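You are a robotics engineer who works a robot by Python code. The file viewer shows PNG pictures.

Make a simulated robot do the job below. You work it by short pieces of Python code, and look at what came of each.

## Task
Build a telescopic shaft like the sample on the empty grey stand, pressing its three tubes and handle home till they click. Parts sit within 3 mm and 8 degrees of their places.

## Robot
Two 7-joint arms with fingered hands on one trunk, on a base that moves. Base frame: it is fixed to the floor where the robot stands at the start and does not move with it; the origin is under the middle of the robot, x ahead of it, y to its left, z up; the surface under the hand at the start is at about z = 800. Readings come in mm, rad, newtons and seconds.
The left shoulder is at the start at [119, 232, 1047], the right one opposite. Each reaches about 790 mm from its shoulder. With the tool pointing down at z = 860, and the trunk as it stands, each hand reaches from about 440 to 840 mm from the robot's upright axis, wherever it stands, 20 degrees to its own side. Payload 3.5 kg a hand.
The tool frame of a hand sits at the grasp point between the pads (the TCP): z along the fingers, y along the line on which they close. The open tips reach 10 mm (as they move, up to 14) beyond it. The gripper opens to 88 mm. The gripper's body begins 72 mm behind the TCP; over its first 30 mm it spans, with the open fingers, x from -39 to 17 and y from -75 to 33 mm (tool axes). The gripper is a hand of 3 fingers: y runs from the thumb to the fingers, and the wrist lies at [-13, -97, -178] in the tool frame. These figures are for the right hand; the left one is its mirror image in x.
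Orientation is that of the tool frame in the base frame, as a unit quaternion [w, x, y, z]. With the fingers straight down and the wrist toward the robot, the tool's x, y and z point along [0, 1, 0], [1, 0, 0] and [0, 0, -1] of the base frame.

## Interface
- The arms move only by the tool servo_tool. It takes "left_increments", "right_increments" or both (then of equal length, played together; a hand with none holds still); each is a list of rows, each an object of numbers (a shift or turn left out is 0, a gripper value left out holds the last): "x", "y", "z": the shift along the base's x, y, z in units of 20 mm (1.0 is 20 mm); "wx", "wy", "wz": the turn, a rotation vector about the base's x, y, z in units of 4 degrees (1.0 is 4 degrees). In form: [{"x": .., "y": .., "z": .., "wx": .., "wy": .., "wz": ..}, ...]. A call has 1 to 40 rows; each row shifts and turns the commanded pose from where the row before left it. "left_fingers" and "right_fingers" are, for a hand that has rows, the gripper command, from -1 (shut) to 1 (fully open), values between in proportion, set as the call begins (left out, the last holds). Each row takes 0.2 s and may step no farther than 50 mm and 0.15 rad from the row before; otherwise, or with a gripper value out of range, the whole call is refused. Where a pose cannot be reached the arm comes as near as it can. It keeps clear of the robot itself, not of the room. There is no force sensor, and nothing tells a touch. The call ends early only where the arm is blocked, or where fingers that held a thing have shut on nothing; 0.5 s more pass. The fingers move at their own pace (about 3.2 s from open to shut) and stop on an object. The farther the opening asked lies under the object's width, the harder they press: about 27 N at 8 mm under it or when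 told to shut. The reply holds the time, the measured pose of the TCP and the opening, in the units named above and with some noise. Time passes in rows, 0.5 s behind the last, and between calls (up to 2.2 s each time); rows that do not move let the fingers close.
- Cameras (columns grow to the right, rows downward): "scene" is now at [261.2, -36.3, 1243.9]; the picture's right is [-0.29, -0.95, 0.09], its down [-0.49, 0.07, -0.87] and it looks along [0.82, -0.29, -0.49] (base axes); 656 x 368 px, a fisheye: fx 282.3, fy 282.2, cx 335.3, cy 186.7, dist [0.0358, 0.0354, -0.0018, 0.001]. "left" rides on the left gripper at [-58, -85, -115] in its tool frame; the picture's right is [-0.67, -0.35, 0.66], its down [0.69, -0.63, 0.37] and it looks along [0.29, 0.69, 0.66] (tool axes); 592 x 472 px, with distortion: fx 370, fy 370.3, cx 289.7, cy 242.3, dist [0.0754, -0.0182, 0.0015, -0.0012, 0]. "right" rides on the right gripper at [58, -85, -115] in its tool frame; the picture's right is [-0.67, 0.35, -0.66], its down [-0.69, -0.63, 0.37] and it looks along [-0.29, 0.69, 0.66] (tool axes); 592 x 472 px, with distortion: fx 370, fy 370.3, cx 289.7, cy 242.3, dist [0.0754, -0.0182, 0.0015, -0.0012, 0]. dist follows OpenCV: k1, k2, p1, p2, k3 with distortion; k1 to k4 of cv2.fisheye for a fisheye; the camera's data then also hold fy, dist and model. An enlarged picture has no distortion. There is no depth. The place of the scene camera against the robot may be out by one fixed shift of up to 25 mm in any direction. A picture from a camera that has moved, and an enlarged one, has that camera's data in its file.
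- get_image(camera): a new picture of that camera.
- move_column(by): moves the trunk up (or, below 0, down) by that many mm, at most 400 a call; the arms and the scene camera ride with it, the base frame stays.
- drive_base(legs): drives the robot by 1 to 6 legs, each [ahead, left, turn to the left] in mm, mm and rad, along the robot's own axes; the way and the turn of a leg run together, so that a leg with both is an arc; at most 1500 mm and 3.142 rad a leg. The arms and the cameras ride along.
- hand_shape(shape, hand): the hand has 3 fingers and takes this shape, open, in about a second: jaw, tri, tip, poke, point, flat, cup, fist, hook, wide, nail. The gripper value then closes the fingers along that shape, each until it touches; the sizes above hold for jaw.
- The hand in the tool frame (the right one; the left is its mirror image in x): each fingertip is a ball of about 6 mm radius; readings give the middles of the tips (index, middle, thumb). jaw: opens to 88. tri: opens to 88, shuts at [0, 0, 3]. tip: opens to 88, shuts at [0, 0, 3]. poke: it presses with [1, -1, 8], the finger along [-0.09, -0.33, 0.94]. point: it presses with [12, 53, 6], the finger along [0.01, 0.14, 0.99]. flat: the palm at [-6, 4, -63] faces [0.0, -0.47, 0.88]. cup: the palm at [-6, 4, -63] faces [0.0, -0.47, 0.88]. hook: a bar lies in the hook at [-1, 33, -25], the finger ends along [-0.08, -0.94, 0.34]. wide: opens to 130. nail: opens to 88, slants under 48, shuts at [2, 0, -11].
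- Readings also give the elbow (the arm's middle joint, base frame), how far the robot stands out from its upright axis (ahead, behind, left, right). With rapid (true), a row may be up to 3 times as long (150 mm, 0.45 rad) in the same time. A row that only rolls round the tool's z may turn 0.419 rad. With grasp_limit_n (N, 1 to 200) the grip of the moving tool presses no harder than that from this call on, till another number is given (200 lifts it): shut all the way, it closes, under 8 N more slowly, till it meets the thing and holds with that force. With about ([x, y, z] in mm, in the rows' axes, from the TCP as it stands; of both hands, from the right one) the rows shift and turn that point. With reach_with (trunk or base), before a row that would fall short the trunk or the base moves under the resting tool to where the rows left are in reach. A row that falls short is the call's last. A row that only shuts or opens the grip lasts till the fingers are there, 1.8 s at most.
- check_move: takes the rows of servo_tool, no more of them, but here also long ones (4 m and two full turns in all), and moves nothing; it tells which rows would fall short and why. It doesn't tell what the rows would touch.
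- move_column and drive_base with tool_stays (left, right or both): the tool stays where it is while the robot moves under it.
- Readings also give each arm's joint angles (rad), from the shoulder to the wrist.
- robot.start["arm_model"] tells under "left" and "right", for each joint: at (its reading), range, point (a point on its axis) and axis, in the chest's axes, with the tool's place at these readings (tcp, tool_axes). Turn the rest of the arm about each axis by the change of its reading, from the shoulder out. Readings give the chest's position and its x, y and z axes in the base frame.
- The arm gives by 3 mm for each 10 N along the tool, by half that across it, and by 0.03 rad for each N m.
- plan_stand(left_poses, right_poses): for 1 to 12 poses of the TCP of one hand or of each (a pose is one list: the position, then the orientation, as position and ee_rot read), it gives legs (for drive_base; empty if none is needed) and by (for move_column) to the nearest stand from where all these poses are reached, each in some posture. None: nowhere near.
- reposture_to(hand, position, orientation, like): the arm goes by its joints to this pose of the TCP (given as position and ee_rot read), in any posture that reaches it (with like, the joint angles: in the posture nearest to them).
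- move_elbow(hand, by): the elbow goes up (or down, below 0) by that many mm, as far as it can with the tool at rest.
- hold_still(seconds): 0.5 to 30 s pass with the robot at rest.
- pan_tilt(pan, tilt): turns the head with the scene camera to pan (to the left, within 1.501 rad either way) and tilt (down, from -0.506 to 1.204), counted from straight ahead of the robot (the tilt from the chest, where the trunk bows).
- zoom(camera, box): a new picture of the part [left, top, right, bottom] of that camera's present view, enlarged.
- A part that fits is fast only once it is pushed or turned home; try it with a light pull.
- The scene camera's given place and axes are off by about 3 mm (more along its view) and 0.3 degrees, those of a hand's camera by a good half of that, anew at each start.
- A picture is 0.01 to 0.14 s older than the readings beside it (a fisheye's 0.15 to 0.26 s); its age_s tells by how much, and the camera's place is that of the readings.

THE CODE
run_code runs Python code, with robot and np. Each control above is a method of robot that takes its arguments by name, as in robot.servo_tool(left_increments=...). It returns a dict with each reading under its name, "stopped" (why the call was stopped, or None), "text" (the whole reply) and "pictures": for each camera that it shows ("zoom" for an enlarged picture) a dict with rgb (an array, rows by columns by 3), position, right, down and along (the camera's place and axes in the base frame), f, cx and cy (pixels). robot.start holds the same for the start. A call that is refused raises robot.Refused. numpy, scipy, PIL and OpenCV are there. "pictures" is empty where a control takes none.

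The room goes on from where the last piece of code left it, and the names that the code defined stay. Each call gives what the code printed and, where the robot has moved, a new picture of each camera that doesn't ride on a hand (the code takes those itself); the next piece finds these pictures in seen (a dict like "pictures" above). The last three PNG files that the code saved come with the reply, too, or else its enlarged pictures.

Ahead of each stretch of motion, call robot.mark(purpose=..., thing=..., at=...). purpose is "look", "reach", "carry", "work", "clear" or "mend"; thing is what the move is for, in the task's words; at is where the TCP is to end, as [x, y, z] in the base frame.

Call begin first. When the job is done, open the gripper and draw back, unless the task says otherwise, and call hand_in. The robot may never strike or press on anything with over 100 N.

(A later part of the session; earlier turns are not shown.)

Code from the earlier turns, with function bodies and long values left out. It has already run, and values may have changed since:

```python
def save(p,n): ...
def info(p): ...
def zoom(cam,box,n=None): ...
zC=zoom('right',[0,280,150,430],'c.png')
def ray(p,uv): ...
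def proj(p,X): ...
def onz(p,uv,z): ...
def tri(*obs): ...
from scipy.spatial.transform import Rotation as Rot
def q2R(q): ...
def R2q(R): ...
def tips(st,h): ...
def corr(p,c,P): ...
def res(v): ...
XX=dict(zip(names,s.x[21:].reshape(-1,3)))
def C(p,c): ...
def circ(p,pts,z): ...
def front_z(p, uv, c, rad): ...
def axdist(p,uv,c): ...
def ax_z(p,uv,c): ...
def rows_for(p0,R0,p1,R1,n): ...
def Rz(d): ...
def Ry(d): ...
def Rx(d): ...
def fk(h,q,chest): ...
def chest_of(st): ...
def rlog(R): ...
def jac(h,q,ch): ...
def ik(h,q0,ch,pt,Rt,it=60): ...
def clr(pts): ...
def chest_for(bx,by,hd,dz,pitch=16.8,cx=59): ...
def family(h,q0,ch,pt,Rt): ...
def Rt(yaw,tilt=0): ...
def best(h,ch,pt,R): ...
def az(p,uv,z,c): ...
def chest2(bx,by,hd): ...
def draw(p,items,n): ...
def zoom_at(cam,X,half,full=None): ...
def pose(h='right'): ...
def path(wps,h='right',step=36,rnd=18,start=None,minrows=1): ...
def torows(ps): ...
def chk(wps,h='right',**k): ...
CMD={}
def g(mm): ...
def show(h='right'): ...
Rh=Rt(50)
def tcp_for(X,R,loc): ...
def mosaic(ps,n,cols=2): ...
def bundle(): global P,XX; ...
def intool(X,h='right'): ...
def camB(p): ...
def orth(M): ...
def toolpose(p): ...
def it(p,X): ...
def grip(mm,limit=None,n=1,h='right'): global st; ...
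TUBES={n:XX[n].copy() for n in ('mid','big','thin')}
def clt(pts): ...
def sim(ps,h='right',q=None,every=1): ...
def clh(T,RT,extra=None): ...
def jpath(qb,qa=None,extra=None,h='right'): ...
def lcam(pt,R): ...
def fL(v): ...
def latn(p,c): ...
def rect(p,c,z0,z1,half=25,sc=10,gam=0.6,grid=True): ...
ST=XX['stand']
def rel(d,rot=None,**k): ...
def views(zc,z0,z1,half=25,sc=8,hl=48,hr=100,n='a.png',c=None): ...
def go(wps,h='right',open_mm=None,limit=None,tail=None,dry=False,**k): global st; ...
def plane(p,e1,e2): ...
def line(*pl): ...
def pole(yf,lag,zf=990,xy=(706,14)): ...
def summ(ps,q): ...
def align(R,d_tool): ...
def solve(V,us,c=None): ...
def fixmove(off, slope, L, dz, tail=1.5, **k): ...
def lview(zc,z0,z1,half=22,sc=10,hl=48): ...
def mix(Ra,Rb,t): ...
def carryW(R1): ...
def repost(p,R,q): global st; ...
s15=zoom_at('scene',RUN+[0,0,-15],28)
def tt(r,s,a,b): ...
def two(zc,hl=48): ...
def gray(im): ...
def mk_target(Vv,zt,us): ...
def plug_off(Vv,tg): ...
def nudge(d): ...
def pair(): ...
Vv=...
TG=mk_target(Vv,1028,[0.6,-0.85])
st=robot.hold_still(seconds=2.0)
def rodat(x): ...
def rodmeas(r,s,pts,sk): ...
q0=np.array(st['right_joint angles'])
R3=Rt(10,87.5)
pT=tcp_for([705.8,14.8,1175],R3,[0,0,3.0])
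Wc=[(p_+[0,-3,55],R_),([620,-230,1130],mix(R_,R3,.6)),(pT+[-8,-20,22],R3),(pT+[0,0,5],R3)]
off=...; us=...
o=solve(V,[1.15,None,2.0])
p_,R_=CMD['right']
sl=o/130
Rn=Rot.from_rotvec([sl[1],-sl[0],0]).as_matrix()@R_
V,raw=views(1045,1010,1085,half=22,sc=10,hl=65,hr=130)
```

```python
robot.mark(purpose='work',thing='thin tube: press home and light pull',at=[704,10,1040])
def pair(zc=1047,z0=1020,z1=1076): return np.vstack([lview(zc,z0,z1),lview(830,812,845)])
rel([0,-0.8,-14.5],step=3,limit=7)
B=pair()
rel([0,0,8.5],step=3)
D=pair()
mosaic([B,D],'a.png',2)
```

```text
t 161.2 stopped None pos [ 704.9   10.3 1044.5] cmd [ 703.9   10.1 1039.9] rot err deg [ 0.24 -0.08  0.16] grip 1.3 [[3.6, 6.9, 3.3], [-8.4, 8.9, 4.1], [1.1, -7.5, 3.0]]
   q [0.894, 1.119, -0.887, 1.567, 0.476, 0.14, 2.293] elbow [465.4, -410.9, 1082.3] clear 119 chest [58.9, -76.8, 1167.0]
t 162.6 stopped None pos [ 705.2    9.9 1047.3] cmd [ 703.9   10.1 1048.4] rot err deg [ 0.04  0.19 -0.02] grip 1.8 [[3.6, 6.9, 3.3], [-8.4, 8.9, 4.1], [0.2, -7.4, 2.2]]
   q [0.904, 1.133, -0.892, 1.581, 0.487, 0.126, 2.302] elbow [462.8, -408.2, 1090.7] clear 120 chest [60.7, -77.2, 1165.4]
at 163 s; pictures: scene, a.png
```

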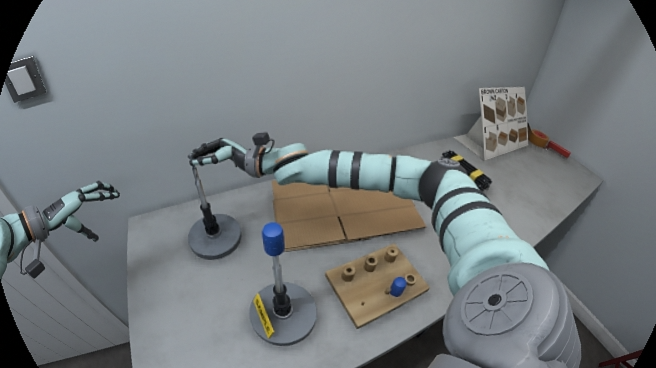

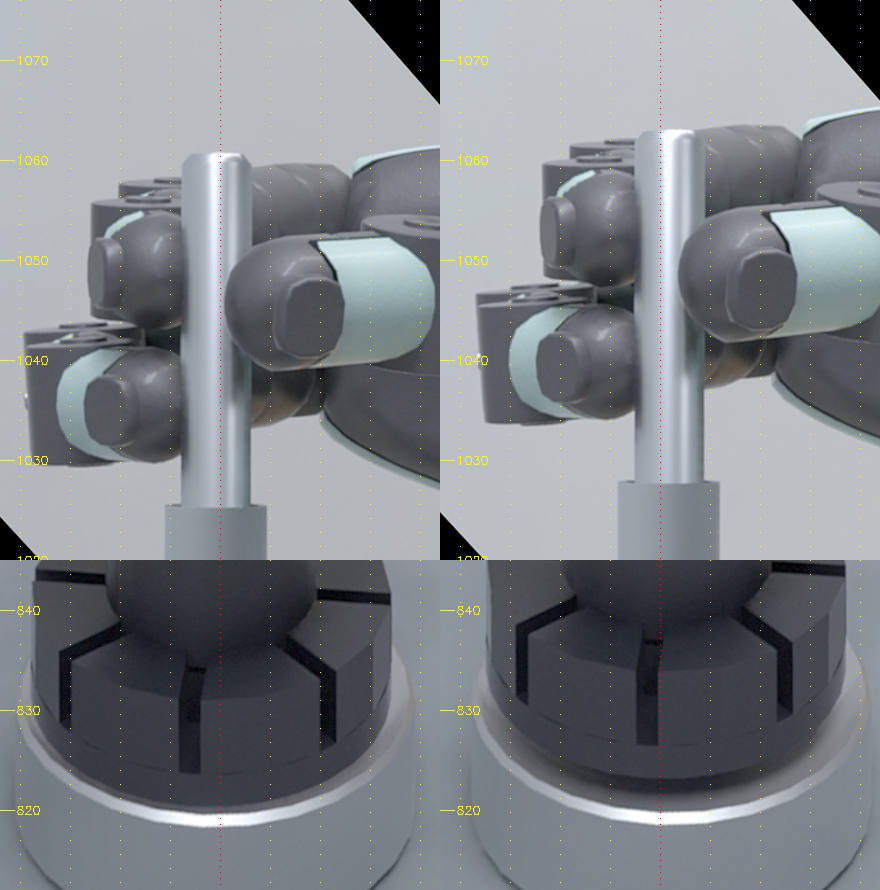

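```python
rel([0,0,-3.8],step=2.5)
robot.mark(purpose='clear',thing='thin tube',at=[704,-10,1125])
grip(30,limit=8)
p_,R_=CMD['right']
go([(p_+[0,-2,50],R_),(p_+[0,-25,85],R_)],step=30,rnd=10)
V2,raw2=views(940,812,1072,sc=4,hl=175,hr=200,n='c.png')
Vv=two(1060); mosaic([rect(p,ST,1040,1075,15,16) for p in Vv],'b.png')
ch=chest_of(st); HA=XX['handle']; pha=tcp_for([HA[0],HA[1],HA[2]-12],Rh,[-1.8,0.6,0]); print(pha)
pm=np.array([640,-260,1070.]); qm=ik('right',[0.3,1.3,0.15,1.8,2.05,-1.6,0.4],ch,pm,Rh)[0]; print(qm); jpath(qm)
Wh=[([450,-362,960],Rh),(pha+[0,0,65],Rh),(pha+[0,0,6],Rh)]
qq=sim(path(Wh,start=(pm,Rh)),q=qm,every=3)
pA=tcp_for([705.8,14.8,1061.5+30+11],Rh,[-1.8,0.6,0])
Wc=[(pha+[0,0,80],Rh),([620,-240,1050],Rh),(pA+[-10,-25,25],Rh),(pA+[0,0,5],Rh)]
print(summ(path(Wc,start=(pha,Rh)),qq))
```

```text
t 163.4 stopped None pos [ 704.6   10.2 1045.9] cmd [ 703.9   10.1 1044.6] rot err deg [ 0.17  0.08 -0.02] grip 2.3 [[3.6, 6.9, 3.3], [-8.4, 8.9, 4.1], [0.2, -7.4, 2.2]]
   q [0.899, 1.127, -0.888, 1.578, 0.485, 0.131, 2.297] elbow [463.5, -407.1, 1086.7] clear 120 chest [60.3, -77.3, 1165.5]
t 164.9 stopped None pos [ 703.9   10.2 1044.9] cmd [ 703.9   10.1 1044.6] rot err deg [0.1  0.14 0.04] grip 27.7 [[5.0, 20.2, 4.0], [-9.4, 20.6, 3.9], [0.1, -21.0, 2.4]]
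   q [0.899, 1.127, -0.888, 1.576, 0.485, 0.131, 2.295] elbow [463.5, -407.1, 1086.7] clear 120 chest [60.6, -77.2, 1165.4]
t 167.3 stopped None pos [ 704.9  -14.5 1130.5] cmd [ 703.9  -14.9 1129.6] rot err deg [0.1  0.14 0.04] grip 27.8 [[4.5, 20.4, 2.8], [-9.4, 20.6, 3.9], [0.1, -21.0, 2.4]]
   q [1.105, 1.347, -1.025, 1.688, 0.585, 0.119, 2.429] elbow [462.6, -434.5, 1163.8] clear 141 chest [60.5, -77.3, 1165.5]
settled tcp [ 704.3  -14.6 1129.6]
[ 428.315 -361.746  848.423]
[ 0.387  1.403  0.166  1.839  2.05  -1.635  0.434]
[ 701.  -15. 1134.] tilt 87 [ 463. -434. 1163.] 141 999 166
[ 727.  -38. 1131.] tilt 79 [ 456. -443. 1154.] 148 999 176
[ 743.  -65. 1121.] tilt 69 [ 449. -452. 1147.] 157 999 183
[ 748.  -96. 1107.] tilt 58 [ 440. -462. 1141.] 168 999 185
[ 742. -128. 1092.] tilt 46 [ 431. -472. 1136.] 181 999 179
[ 724. -160. 1079.] tilt 33 [ 421. -482. 1132.] 191 999 170
[ 699. -192. 1070.] tilt 21 [ 411. -491. 1129.] 198 999 163
[ 670. -226. 1067.] tilt 10 [ 400. -501. 1127.] 207 999 166
[ 640. -260. 1070.] tilt 1 [ 388. -510. 1127.] 217 999 185
[ 630. -265. 1064.] [ 0.31  1.4   0.23  1.88  2.05 -1.63  0.43] [ 379. -517. 1123.] 213 999 0.0
[ 556. -305. 1022.] [-0.15  1.23  0.63  2.14  2.02 -1.66  0.42] [ 301. -549. 1076.] 202 999 0.0
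[ 474. -349.  974.] [-0.45  0.9   0.86  2.35  2.02 -1.74  0.28] [ 194. -549. 1022.] 226 999 0.0
[ 429. -362.  891.] [-0.53  0.54  0.77  2.39  1.84 -1.76  0.01] [ 115. -495.  961.] 242 999 0.0
[ 428. -362.  854.] [-0.5   0.43  0.71  2.34  1.75 -1.75 -0.1 ] [ 105. -469.  940.] 242 999 0.0
(array([114., 999., 129.,  -0.]), np.float64(0.19), array([ 1.36,  0.81, -0.55,  1.34,  1.68, -1.77,  0.74]), array([ 512., -278., 1148.]))
at 167 s; pictures: scene, c.png, b.png
```

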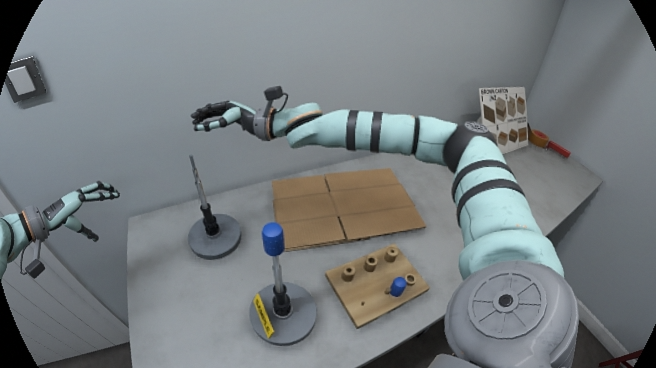

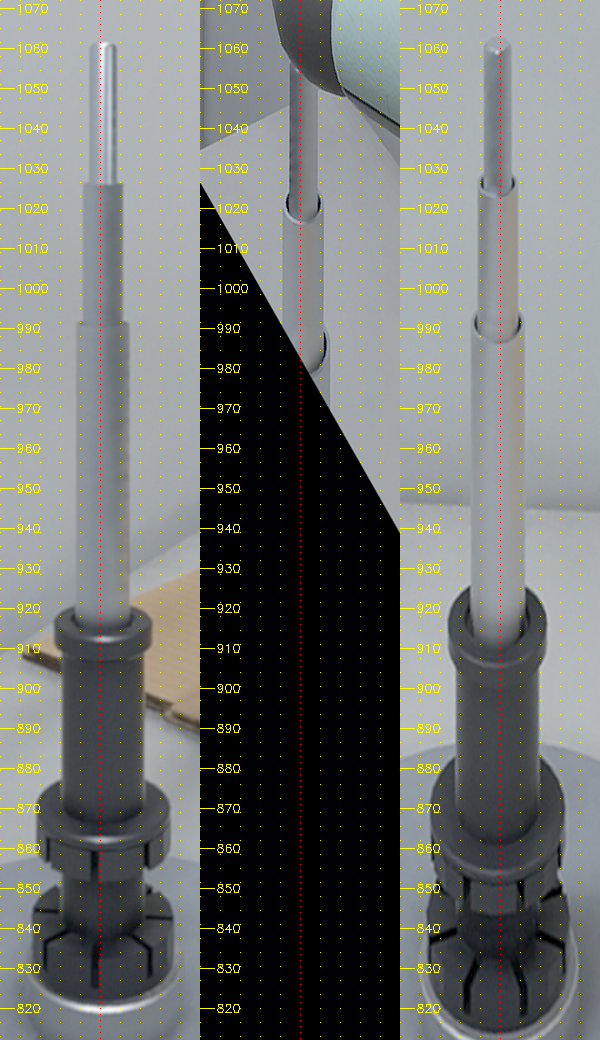

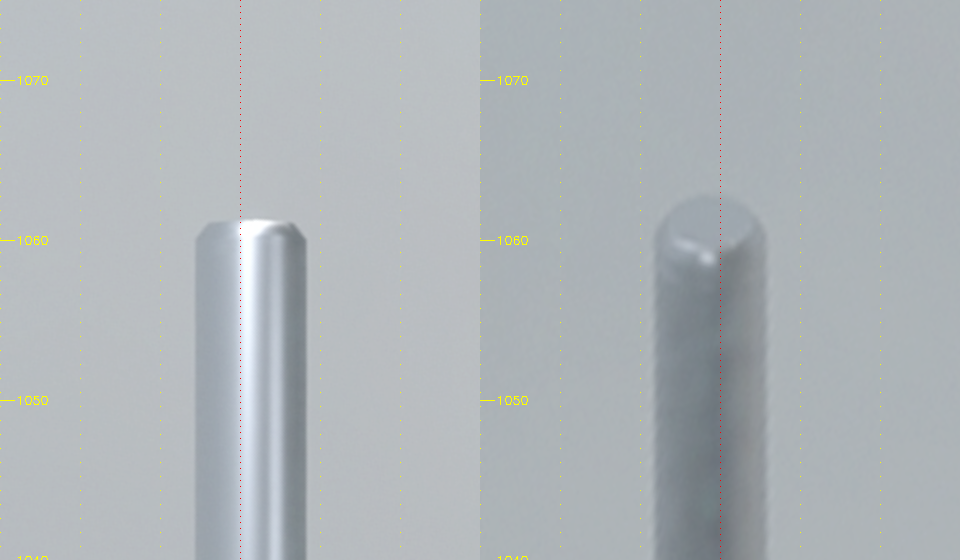

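```python
pegX,e=tri((C(zC,'r'),(190,178)),(C(s15,'s'),(379,261))); print('peg',pegX,e,Rh.T@(pegX-pha))
Rk=Rt(32); pha=tcp_for([HA[0],HA[1],HA[2]-11],Rk,[-1.8,0.6,0]); print('peg in tool',Rk.T@(pegX-pha))
Wh=[([450,-362,960],Rk),(pha+[0,0,65],Rk),(pha+[0,0,6],Rk)]
Wc=[(pha+[0,0,80],Rk),([620,-240,1050],Rh),(pA+[-10,-25,25],Rh),(pA+[0,0,5],Rh)]
o=summ(path(Wh,start=(pm,Rh)),qm); o2=summ(path(Wc,start=(pha,Rk)),o[2]); print(o,o2)
if o[0][3]>-2 and o2[0][3]>-2:
    robot.mark(purpose='reach',thing='blue handle',at=pha.tolist())
    repost(pm,Rh,qm)
    go(Wh,tail=[[0,0,-4],[0,0,-2],[0,0,0]],open_mm=46,limit=9)
    r21=zoom('right',[150,190,400,420]); s21=zoom_at('scene',HA+[0,0,-15],28); mosaic([r21,s21],'a.png')
    print(toolpose(r21)[0], it(r21,HA),proj(C(r21,'r'),HA),proj(C(s21,'s'),HA))
```

```text
peg [ 434.9 -342.2  831.6] [0.1, 0.1] [ 7.519 19.206 16.823]
peg in tool [12.813 15.415 17.823]
(array([195., 999., 169.,  -0.]), np.float64(0.43), array([-0.77,  0.7 ,  0.54,  2.43,  1.34, -1.18,  0.23]), array([  88., -534., 1026.])) (array([165., 999., 129., -54.]), np.float64(0.36), array([-1.15,  2.56,  1.38,  1.49,  2.  , -0.77,  0.49]), array([ 446., -359., 1291.]))
at 167 s; pictures: none, as the robot has not moved
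```

```python
pha=tcp_for([HA[0],HA[1],HA[2]-11],Rh,[-1.8,0.6,0])
Wh=[([450,-362,960],Rh),(pha+[0,0,65],Rh),(pha+[0,0,6],Rh)]
robot.mark(purpose='reach',thing='blue handle',at=pha.tolist())
repost(pm,Rh,qm)
go(Wh,tail=[[0,0,-4],[0,0,-2],[0,0,0]],open_mm=46,limit=9)
r21=zoom('right',[150,190,400,420]); s21=zoom_at('scene',HA+[0,0,-15],28); mosaic([r21,s21],'a.png')
print(toolpose(r21)[0], it(r21,HA),proj(C(r21,'r'),HA),proj(C(s21,'s'),HA))
```

```text
t 169.5 stopped None pos [ 640.1 -259.8 1069.5] cmd [ 640. -260. 1070.] rot err deg [ 0.07 -0.15  0.12] grip 27.8 [[4.5, 20.4, 2.8], [-9.4, 20.6, 3.9], [0.1, -21.0, 2.4]]
   q [0.354, 1.443, 0.168, 1.854, 2.058, -1.578, 0.414] elbow [383.0, -517.1, 1139.8] clear 215 chest [59.9, -77.2, 1165.9]
t 173.3 stopped None pos [ 430.2 -362.3  849.7] cmd [ 428.3 -361.7  849.4] rot err deg [ 0.04  0.11 -0.13] grip 44.2 [[4.6, 28.5, 2.4], [-8.9, 29.3, 4.0], [-0.5, -29.8, 2.8]]
   q [-0.515, 0.44, 0.696, 2.33, 1.728, -1.714, -0.124] elbow [101.6, -475.4, 944.0] clear 244 chest [58.0, -78.7, 1165.0]
[ 428.066 -362.122  849.057] [ -1.7   1.  -11.4] [321.287 262.758] [331.994 276.883]
at 173 s; pictures: scene, a.png
```

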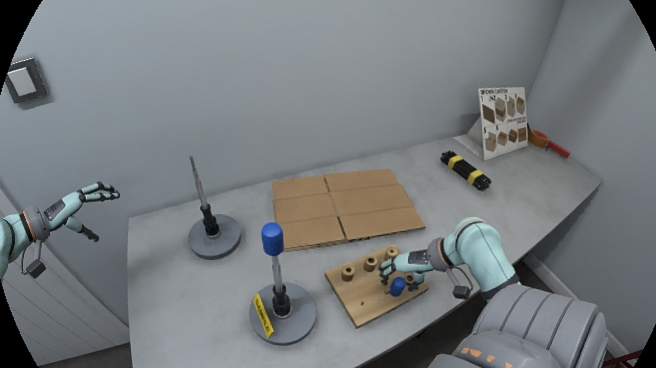

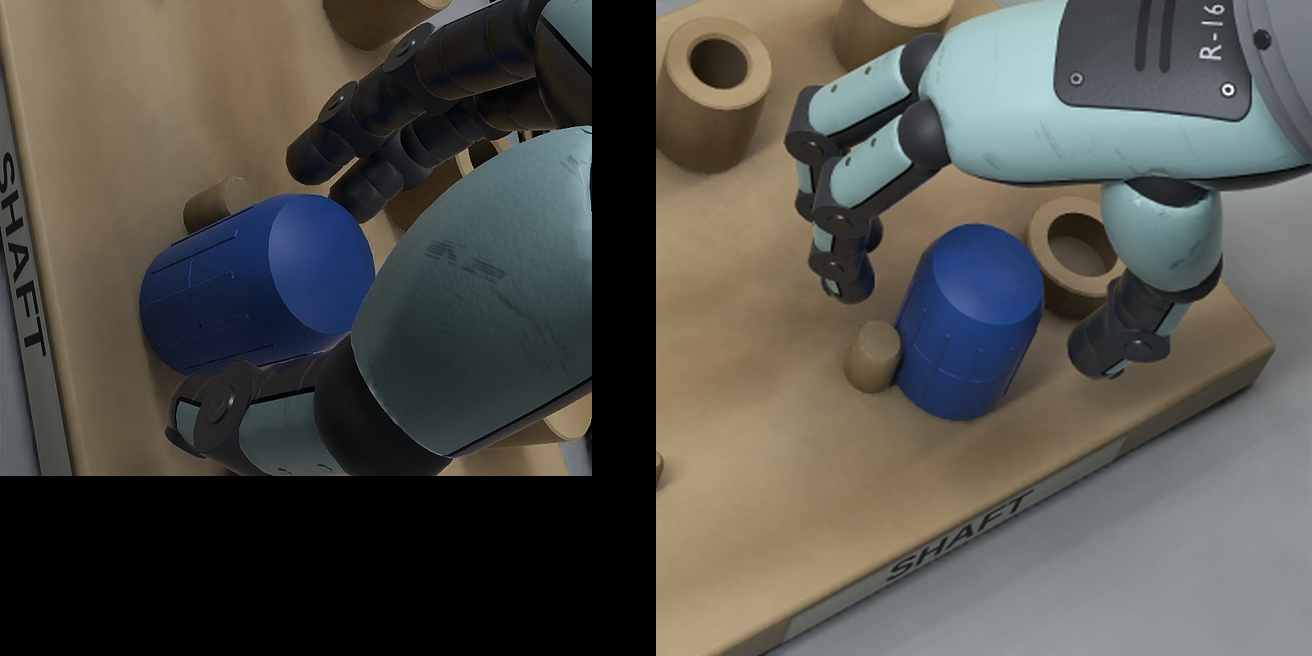

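```python
grip(0,limit=7.5,n=3)
a=zoom('right',[150,190,400,420])
robot.mark(purpose='carry',thing='blue handle onto the thin tube',at=[704,15,1074])
rel([0,0,35],step=12)
b=zoom('right',[150,190,400,420]); s=zoom_at('scene',HA+[0,0,15],28); mosaic([a,b,s],'a.png',3)
```

```text
t 175.0 stopped None pos [ 430.3 -362.3  849.9] cmd [ 428.3 -361.7  849.4] rot err deg [ 0.04  0.11 -0.13] grip 22.9 [[4.9, 17.8, 3.2], [-8.9, 17.2, 3.0], [-0.1, -19.1, 2.9]]
   q [-0.515, 0.442, 0.696, 2.33, 1.728, -1.714, -0.122] elbow [101.6, -475.4, 944.0] clear 244 chest [57.9, -78.7, 1165.0]
t 176.3 stopped None pos [ 428.  -361.4  884.2] cmd [ 428.3 -361.7  884.4] rot err deg [-0.07  0.15  0.01] grip 23.1 [[4.9, 17.8, 3.2], [-8.9, 17.2, 3.0], [-0.1, -19.1, 2.9]]
   q [-0.539, 0.534, 0.754, 2.389, 1.819, -1.73, -0.012] elbow [109.5, -494.4, 963.2] clear 243 chest [57.8, -78.9, 1165.3]
at 176 s; pictures: scene, a.png
```

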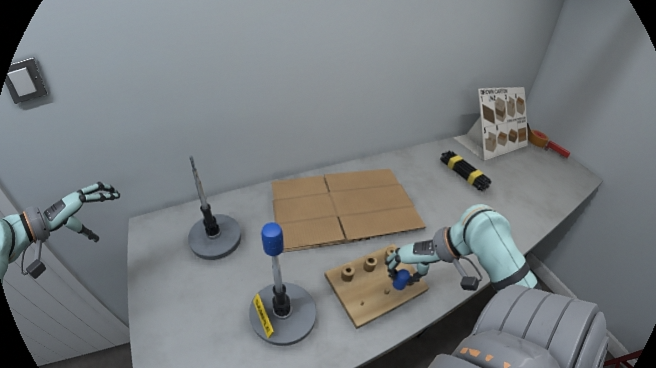

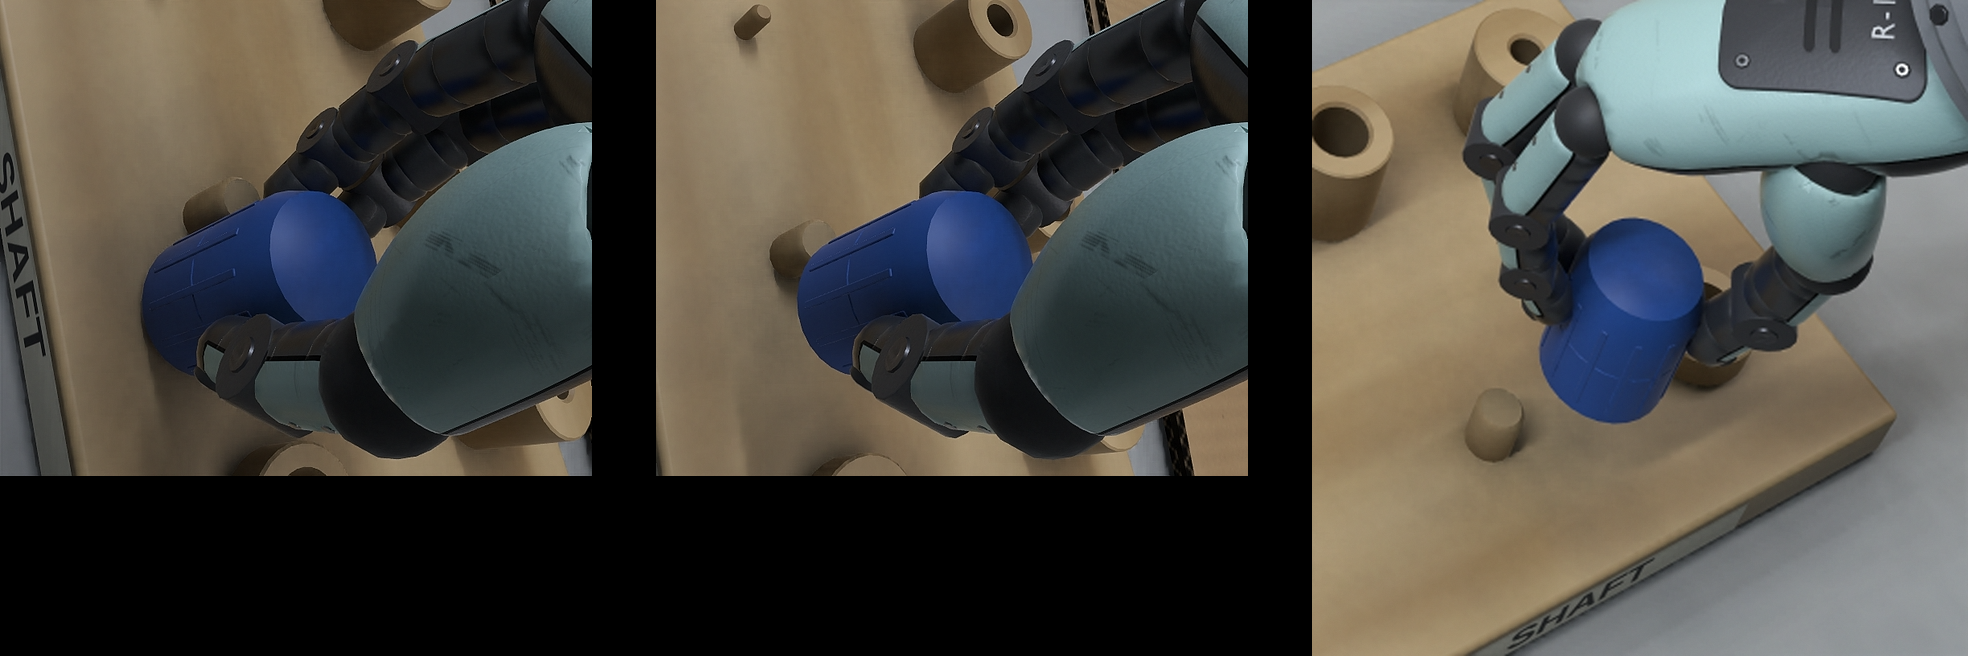

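```python
pA=tcp_for([705.0,14.5,1101],Rh,[-1.7,1.4,0])
Wc=[(pha+[0,0,80],Rh),([620,-240,1050],Rh),(pA+[-12,-35,28],Rh),(pA+[0,0,5],Rh)]
ch=chest_of(st); o=summ(path(Wc,start=CMD['right'],step=30),np.array(st['right_joint angles'])); print(o)
if o[0][:3].min()>40 and o[0][3]>-2:
    go(Wc,tail=[[0,0,-3.5],[0,0,-1.5],[0,0,0],[0,0,0]],step=30)
    V,raw=views(1080,1040,1120,half=22,sc=10,hl=65,hr=130)
```

```text
(array([115., 999., 130.,  -0.]), np.float64(0.17), array([ 1.36,  0.8 , -0.56,  1.33,  1.68, -1.76,  0.73]), array([ 509., -279., 1149.]))
t 181.6 stopped None pos [ 702.9   14.9 1101.5] cmd [ 702.8   14.5 1101. ] rot err deg [0.04 0.11 0.01] grip 22.8 [[4.9, 17.8, 3.2], [-8.9, 17.2, 3.0], [0.8, -18.5, 2.0]]
   q [1.337, 0.815, -0.555, 1.37, 1.674, -1.759, 0.754] elbow [511.5, -284.3, 1146.7] clear 116 chest [60.6, -76.1, 1167.1]
settled tcp [ 703.    15.5 1101.4]
at 182 s; pictures: scene, a.png
```

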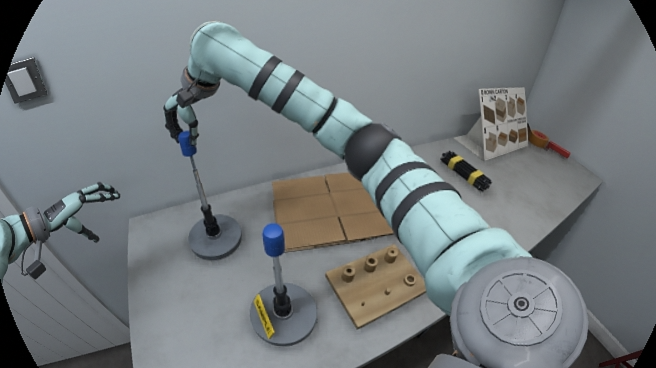

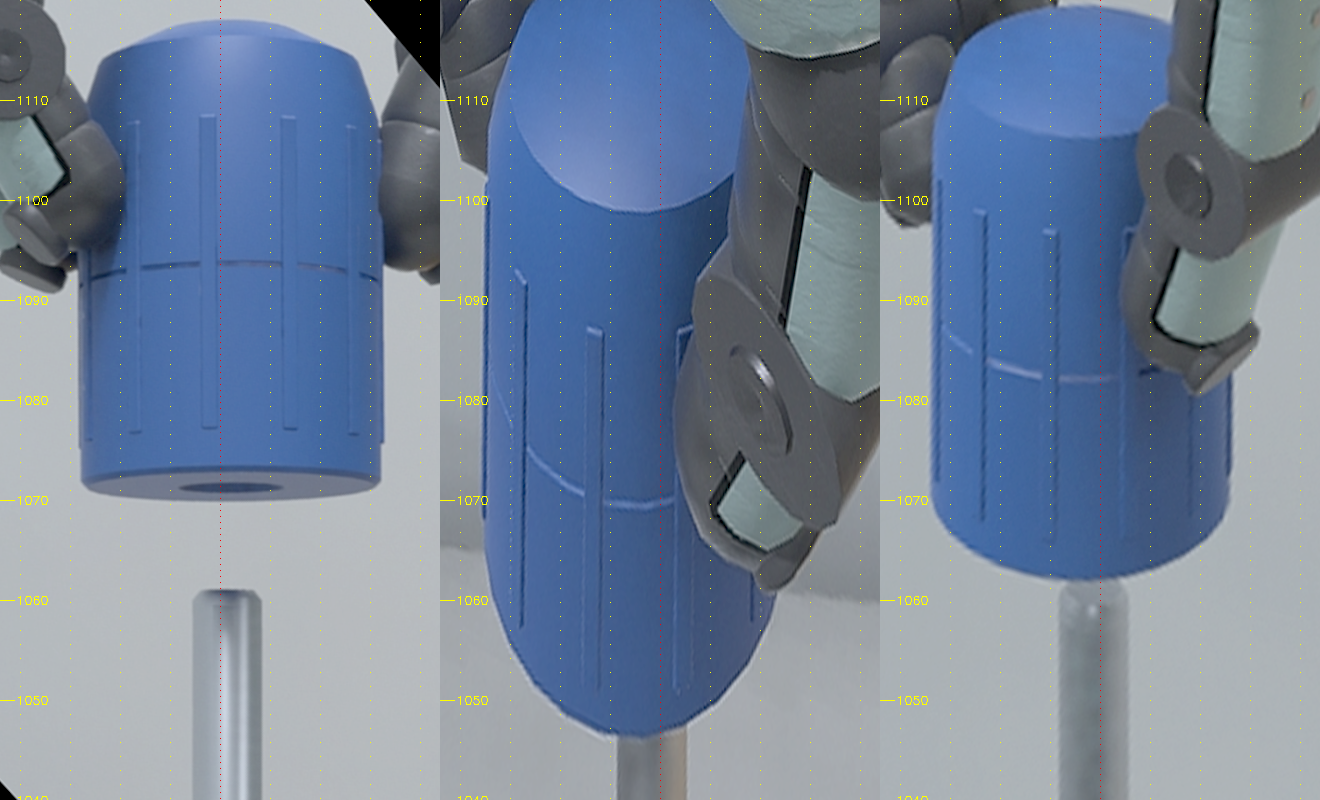

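```python
off=solve(V,[0.4,None,-1.3]); p_,R_=CMD['right']; print(off)
go([(p_+[-off[0],-off[1],-6],R_),(p_+[-off[0],-off[1],-25],R_)],step=3.5,rnd=1)
V,raw=views(1060,1018,1098,half=22,sc=10,hl=65,hr=130)
```

```text
[-1.319  1.063]
t 183.8 stopped None pos [ 704.4   14.1 1075.8] cmd [ 704.1   13.5 1076. ] rot err deg [0.04 0.11 0.01] grip 19.5 [[4.4, 17.1, 3.8], [-9.3, 15.5, 3.7], [0.6, -19.4, 3.0]]
   q [1.283, 0.812, -0.557, 1.393, 1.63, -1.71, 0.731] elbow [508.5, -287.9, 1131.6] clear 112 chest [60.6, -76.2, 1167.1]
settled tcp [ 703.3   13.8 1076.8]
at 184 s; pictures: scene, a.png
```

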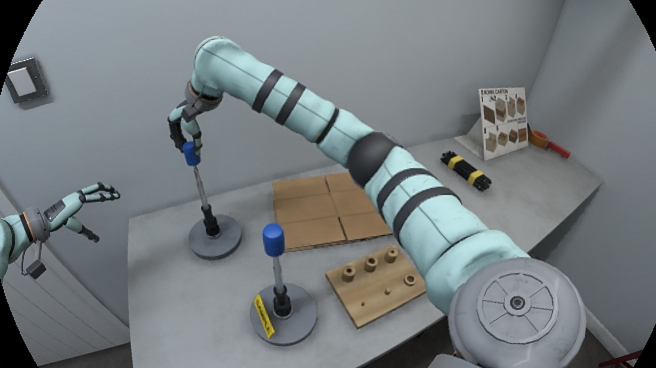

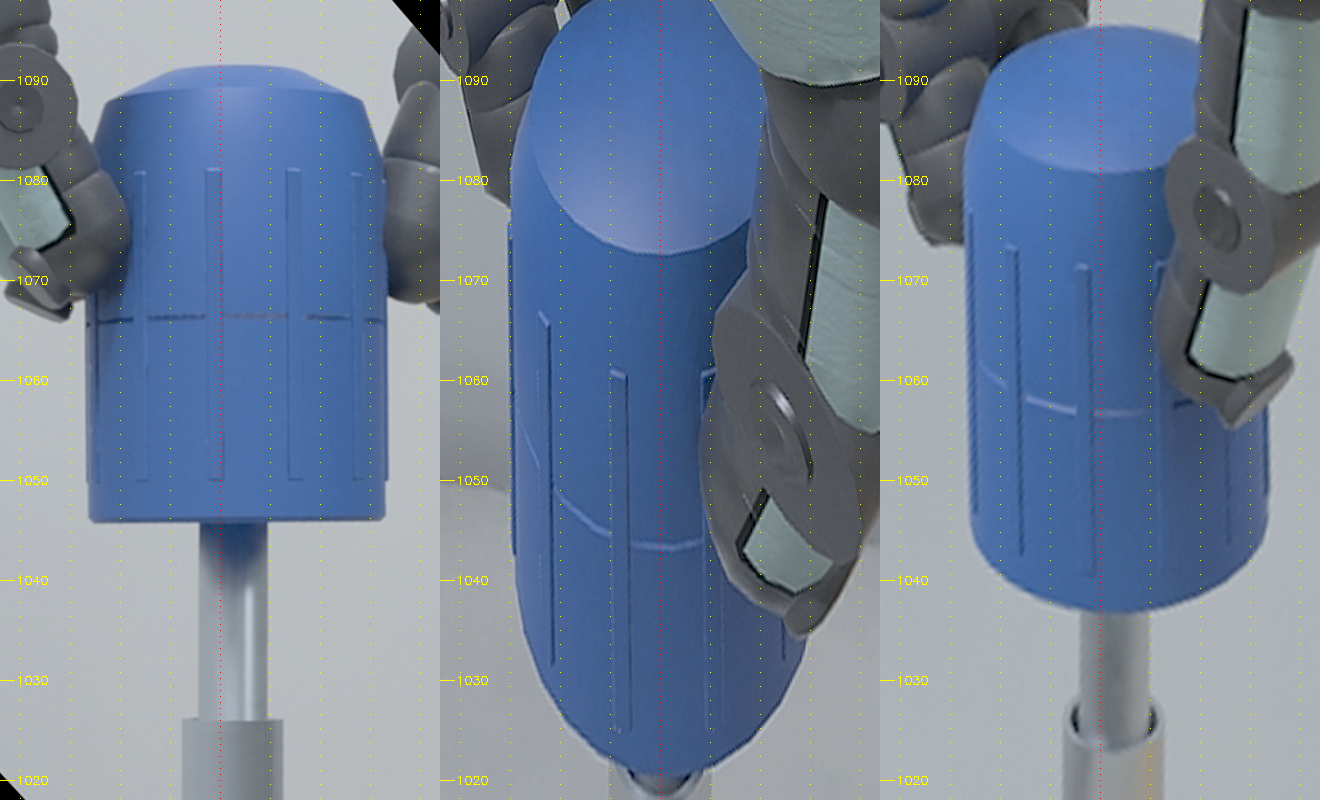

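```python
robot.mark(purpose='work',thing='blue handle: press home and light pull',at=[703,15,1067])
o=solve(V,[0.8,None,2.2])
rel([-o[0],-o[1],-9],step=2.5)
B=pair(1045,1018,1068)
rel([0,0,8],step=3)
D=pair(1045,1018,1068)
mosaic([B,D],'a.png',2)
```

```text
t 185.5 stopped None pos [ 702.7   16.3 1071.1] cmd [ 703.5   15.6 1067. ] rot err deg [ 0.11 -0.04  0.01] grip 19.7 [[4.4, 17.1, 3.8], [-9.3, 15.5, 3.7], [-0.4, -18.9, 2.1]]
   q [1.271, 0.806, -0.559, 1.398, 1.613, -1.695, 0.73] elbow [505.7, -286.2, 1127.7] clear 109 chest [57.6, -78.0, 1166.9]
t 186.9 stopped None pos [ 704.8   15.  1075.1] cmd [ 703.5   15.6 1075. ] rot err deg [ 0.11 -0.04 -0.24] grip 20.0 [[4.4, 17.1, 3.8], [-9.3, 15.5, 3.7], [1.3, -19.1, 3.8]]
   q [1.285, 0.808, -0.559, 1.391, 1.625, -1.707, 0.731] elbow [510.8, -285.3, 1132.4] clear 110 chest [59.8, -75.9, 1166.4]
at 187 s; pictures: scene, a.png
```

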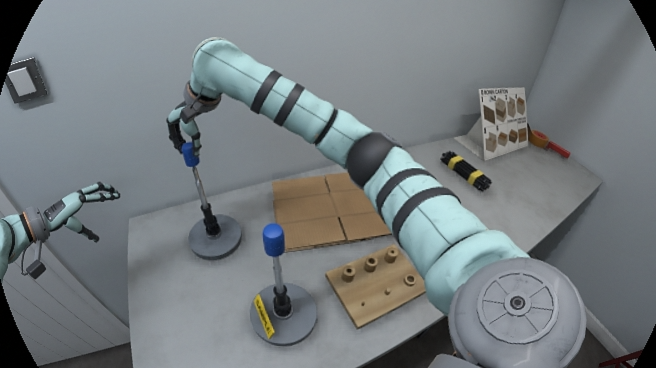

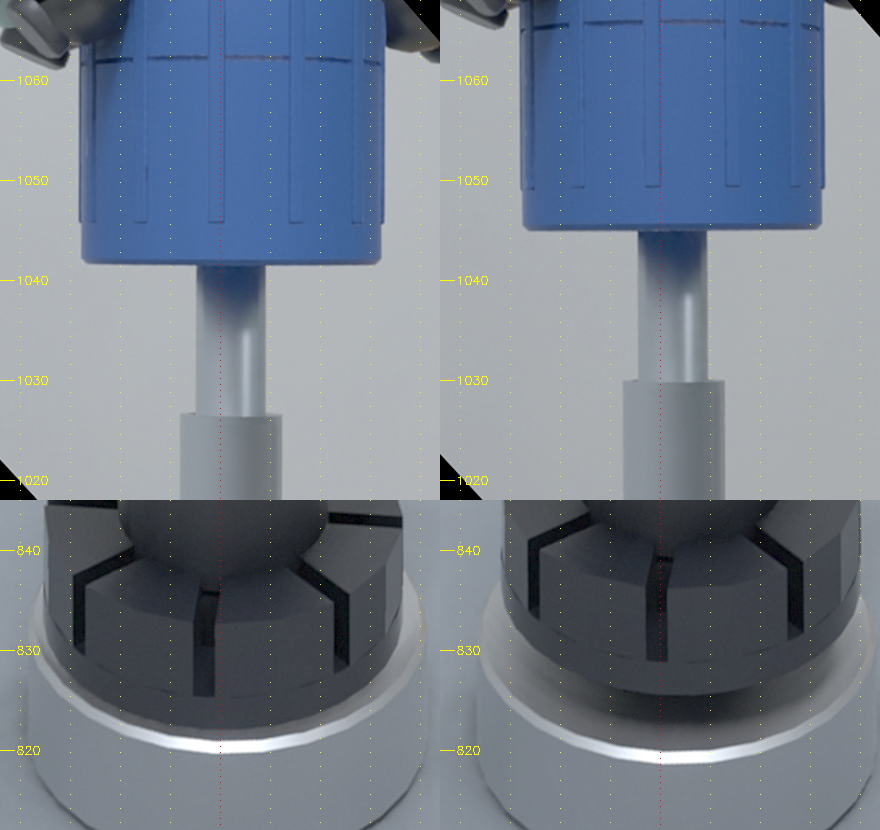

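```python
rel([0,0,-5.5],step=2.5)
robot.mark(purpose='clear',thing='finished telescopic shaft',at=[630,-220,1160])
grip(52,limit=8)
p_,R_=CMD['right']
go([(p_+[0,0,75],R_),([630,-220,1160],R_)],open_mm=88,rnd=15)
Vf=[C(zoom_at('left',[ST[0],ST[1],950],190),'l'),C(zoom_at('scene',[ST[0],ST[1],950],62),'s')]
ss=C(zoom_at('scene',[458,-113,950],62),'s')
print(onz(ss,proj(ss,[458,-113,831]),831))
mosaic([rect(p,ST,808,1100,25,3.4 and 4) for p in Vf]+[rect(ss,[458.5,-112.6],808,1100,25,4)],'a.png',3)
save(zoom('scene',[160,125,440,365]),'b.png')
```

```text
t 188.1 stopped None pos [ 704.    16.  1071.9] cmd [ 703.5   15.6 1069.5] rot err deg [ 0.11 -0.04 -0.24] grip 20.2 [[4.4, 17.1, 3.8], [-9.3, 15.5, 3.7], [1.3, -19.1, 3.8]]
   q [1.274, 0.808, -0.56, 1.395, 1.618, -1.696, 0.728] elbow [503.1, -287.0, 1128.6] clear 109 chest [59.5, -76.0, 1166.4]
t 189.6 stopped None pos [ 703.    15.  1070.1] cmd [ 703.5   15.6 1069.5] rot err deg [ 0.04  0.11 -0.24] grip 52.3 [[4.1, 31.9, 2.6], [-9.8, 31.9, 3.5], [-0.2, -32.8, 3.5]]
   q [1.271, 0.81, -0.56, 1.4, 1.616, -1.698, 0.731] elbow [503.1, -287.0, 1128.6] clear 109 chest [59.7, -75.9, 1166.4]
t 192.2 stopped None pos [ 630.  -218.7 1162.1] cmd [ 630. -220. 1160.] rot err deg [0.04 0.11 0.01] grip 81.7 [[4.9, 49.8, 2.1], [-9.5, 50.1, 3.9], [0.8, -51.0, 0.8]]
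   q [0.817, 1.494, -0.059, 1.808, 2.227, -1.815, 0.67] elbow [417.9, -483.3, 1182.2] clear 240 chest [59.6, -77.8, 1166.6]
[ 457.991 -113.056  831.   ]
at 193 s; pictures: scene, a.png, b.png
```

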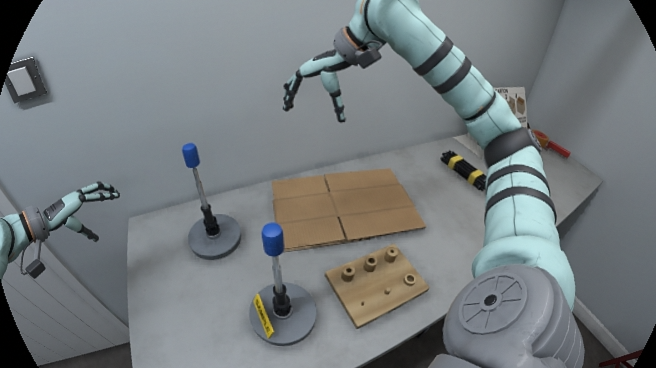

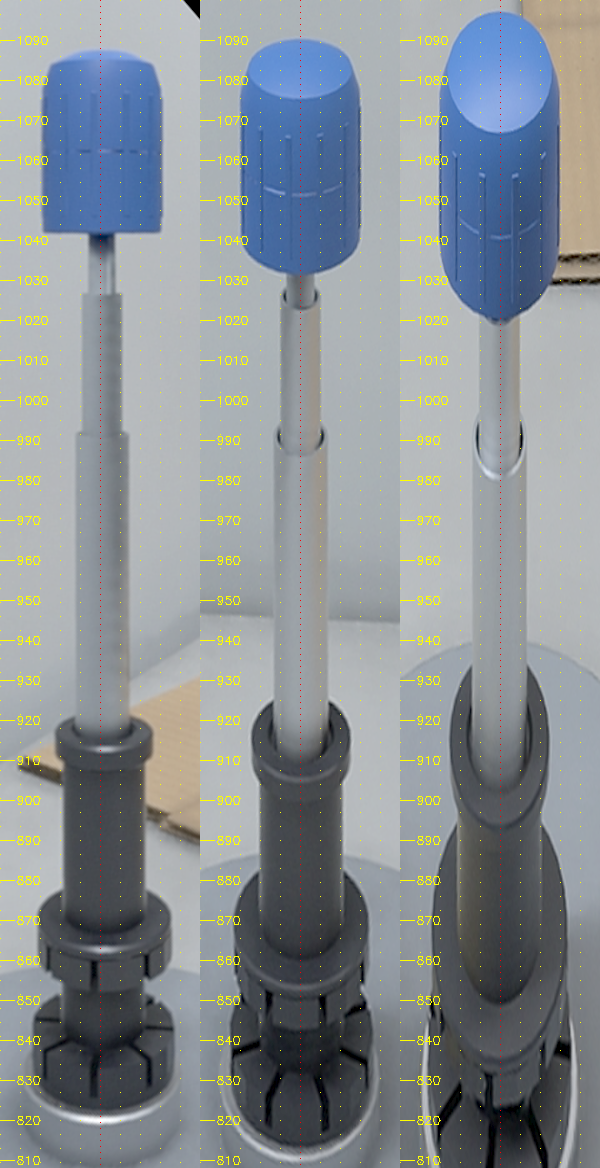

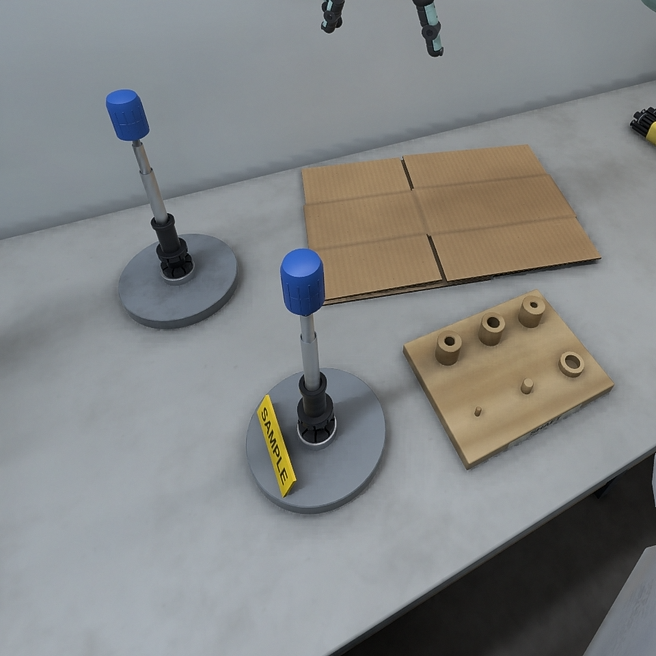

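Request:
hand_in()

```text
Handed in.
```

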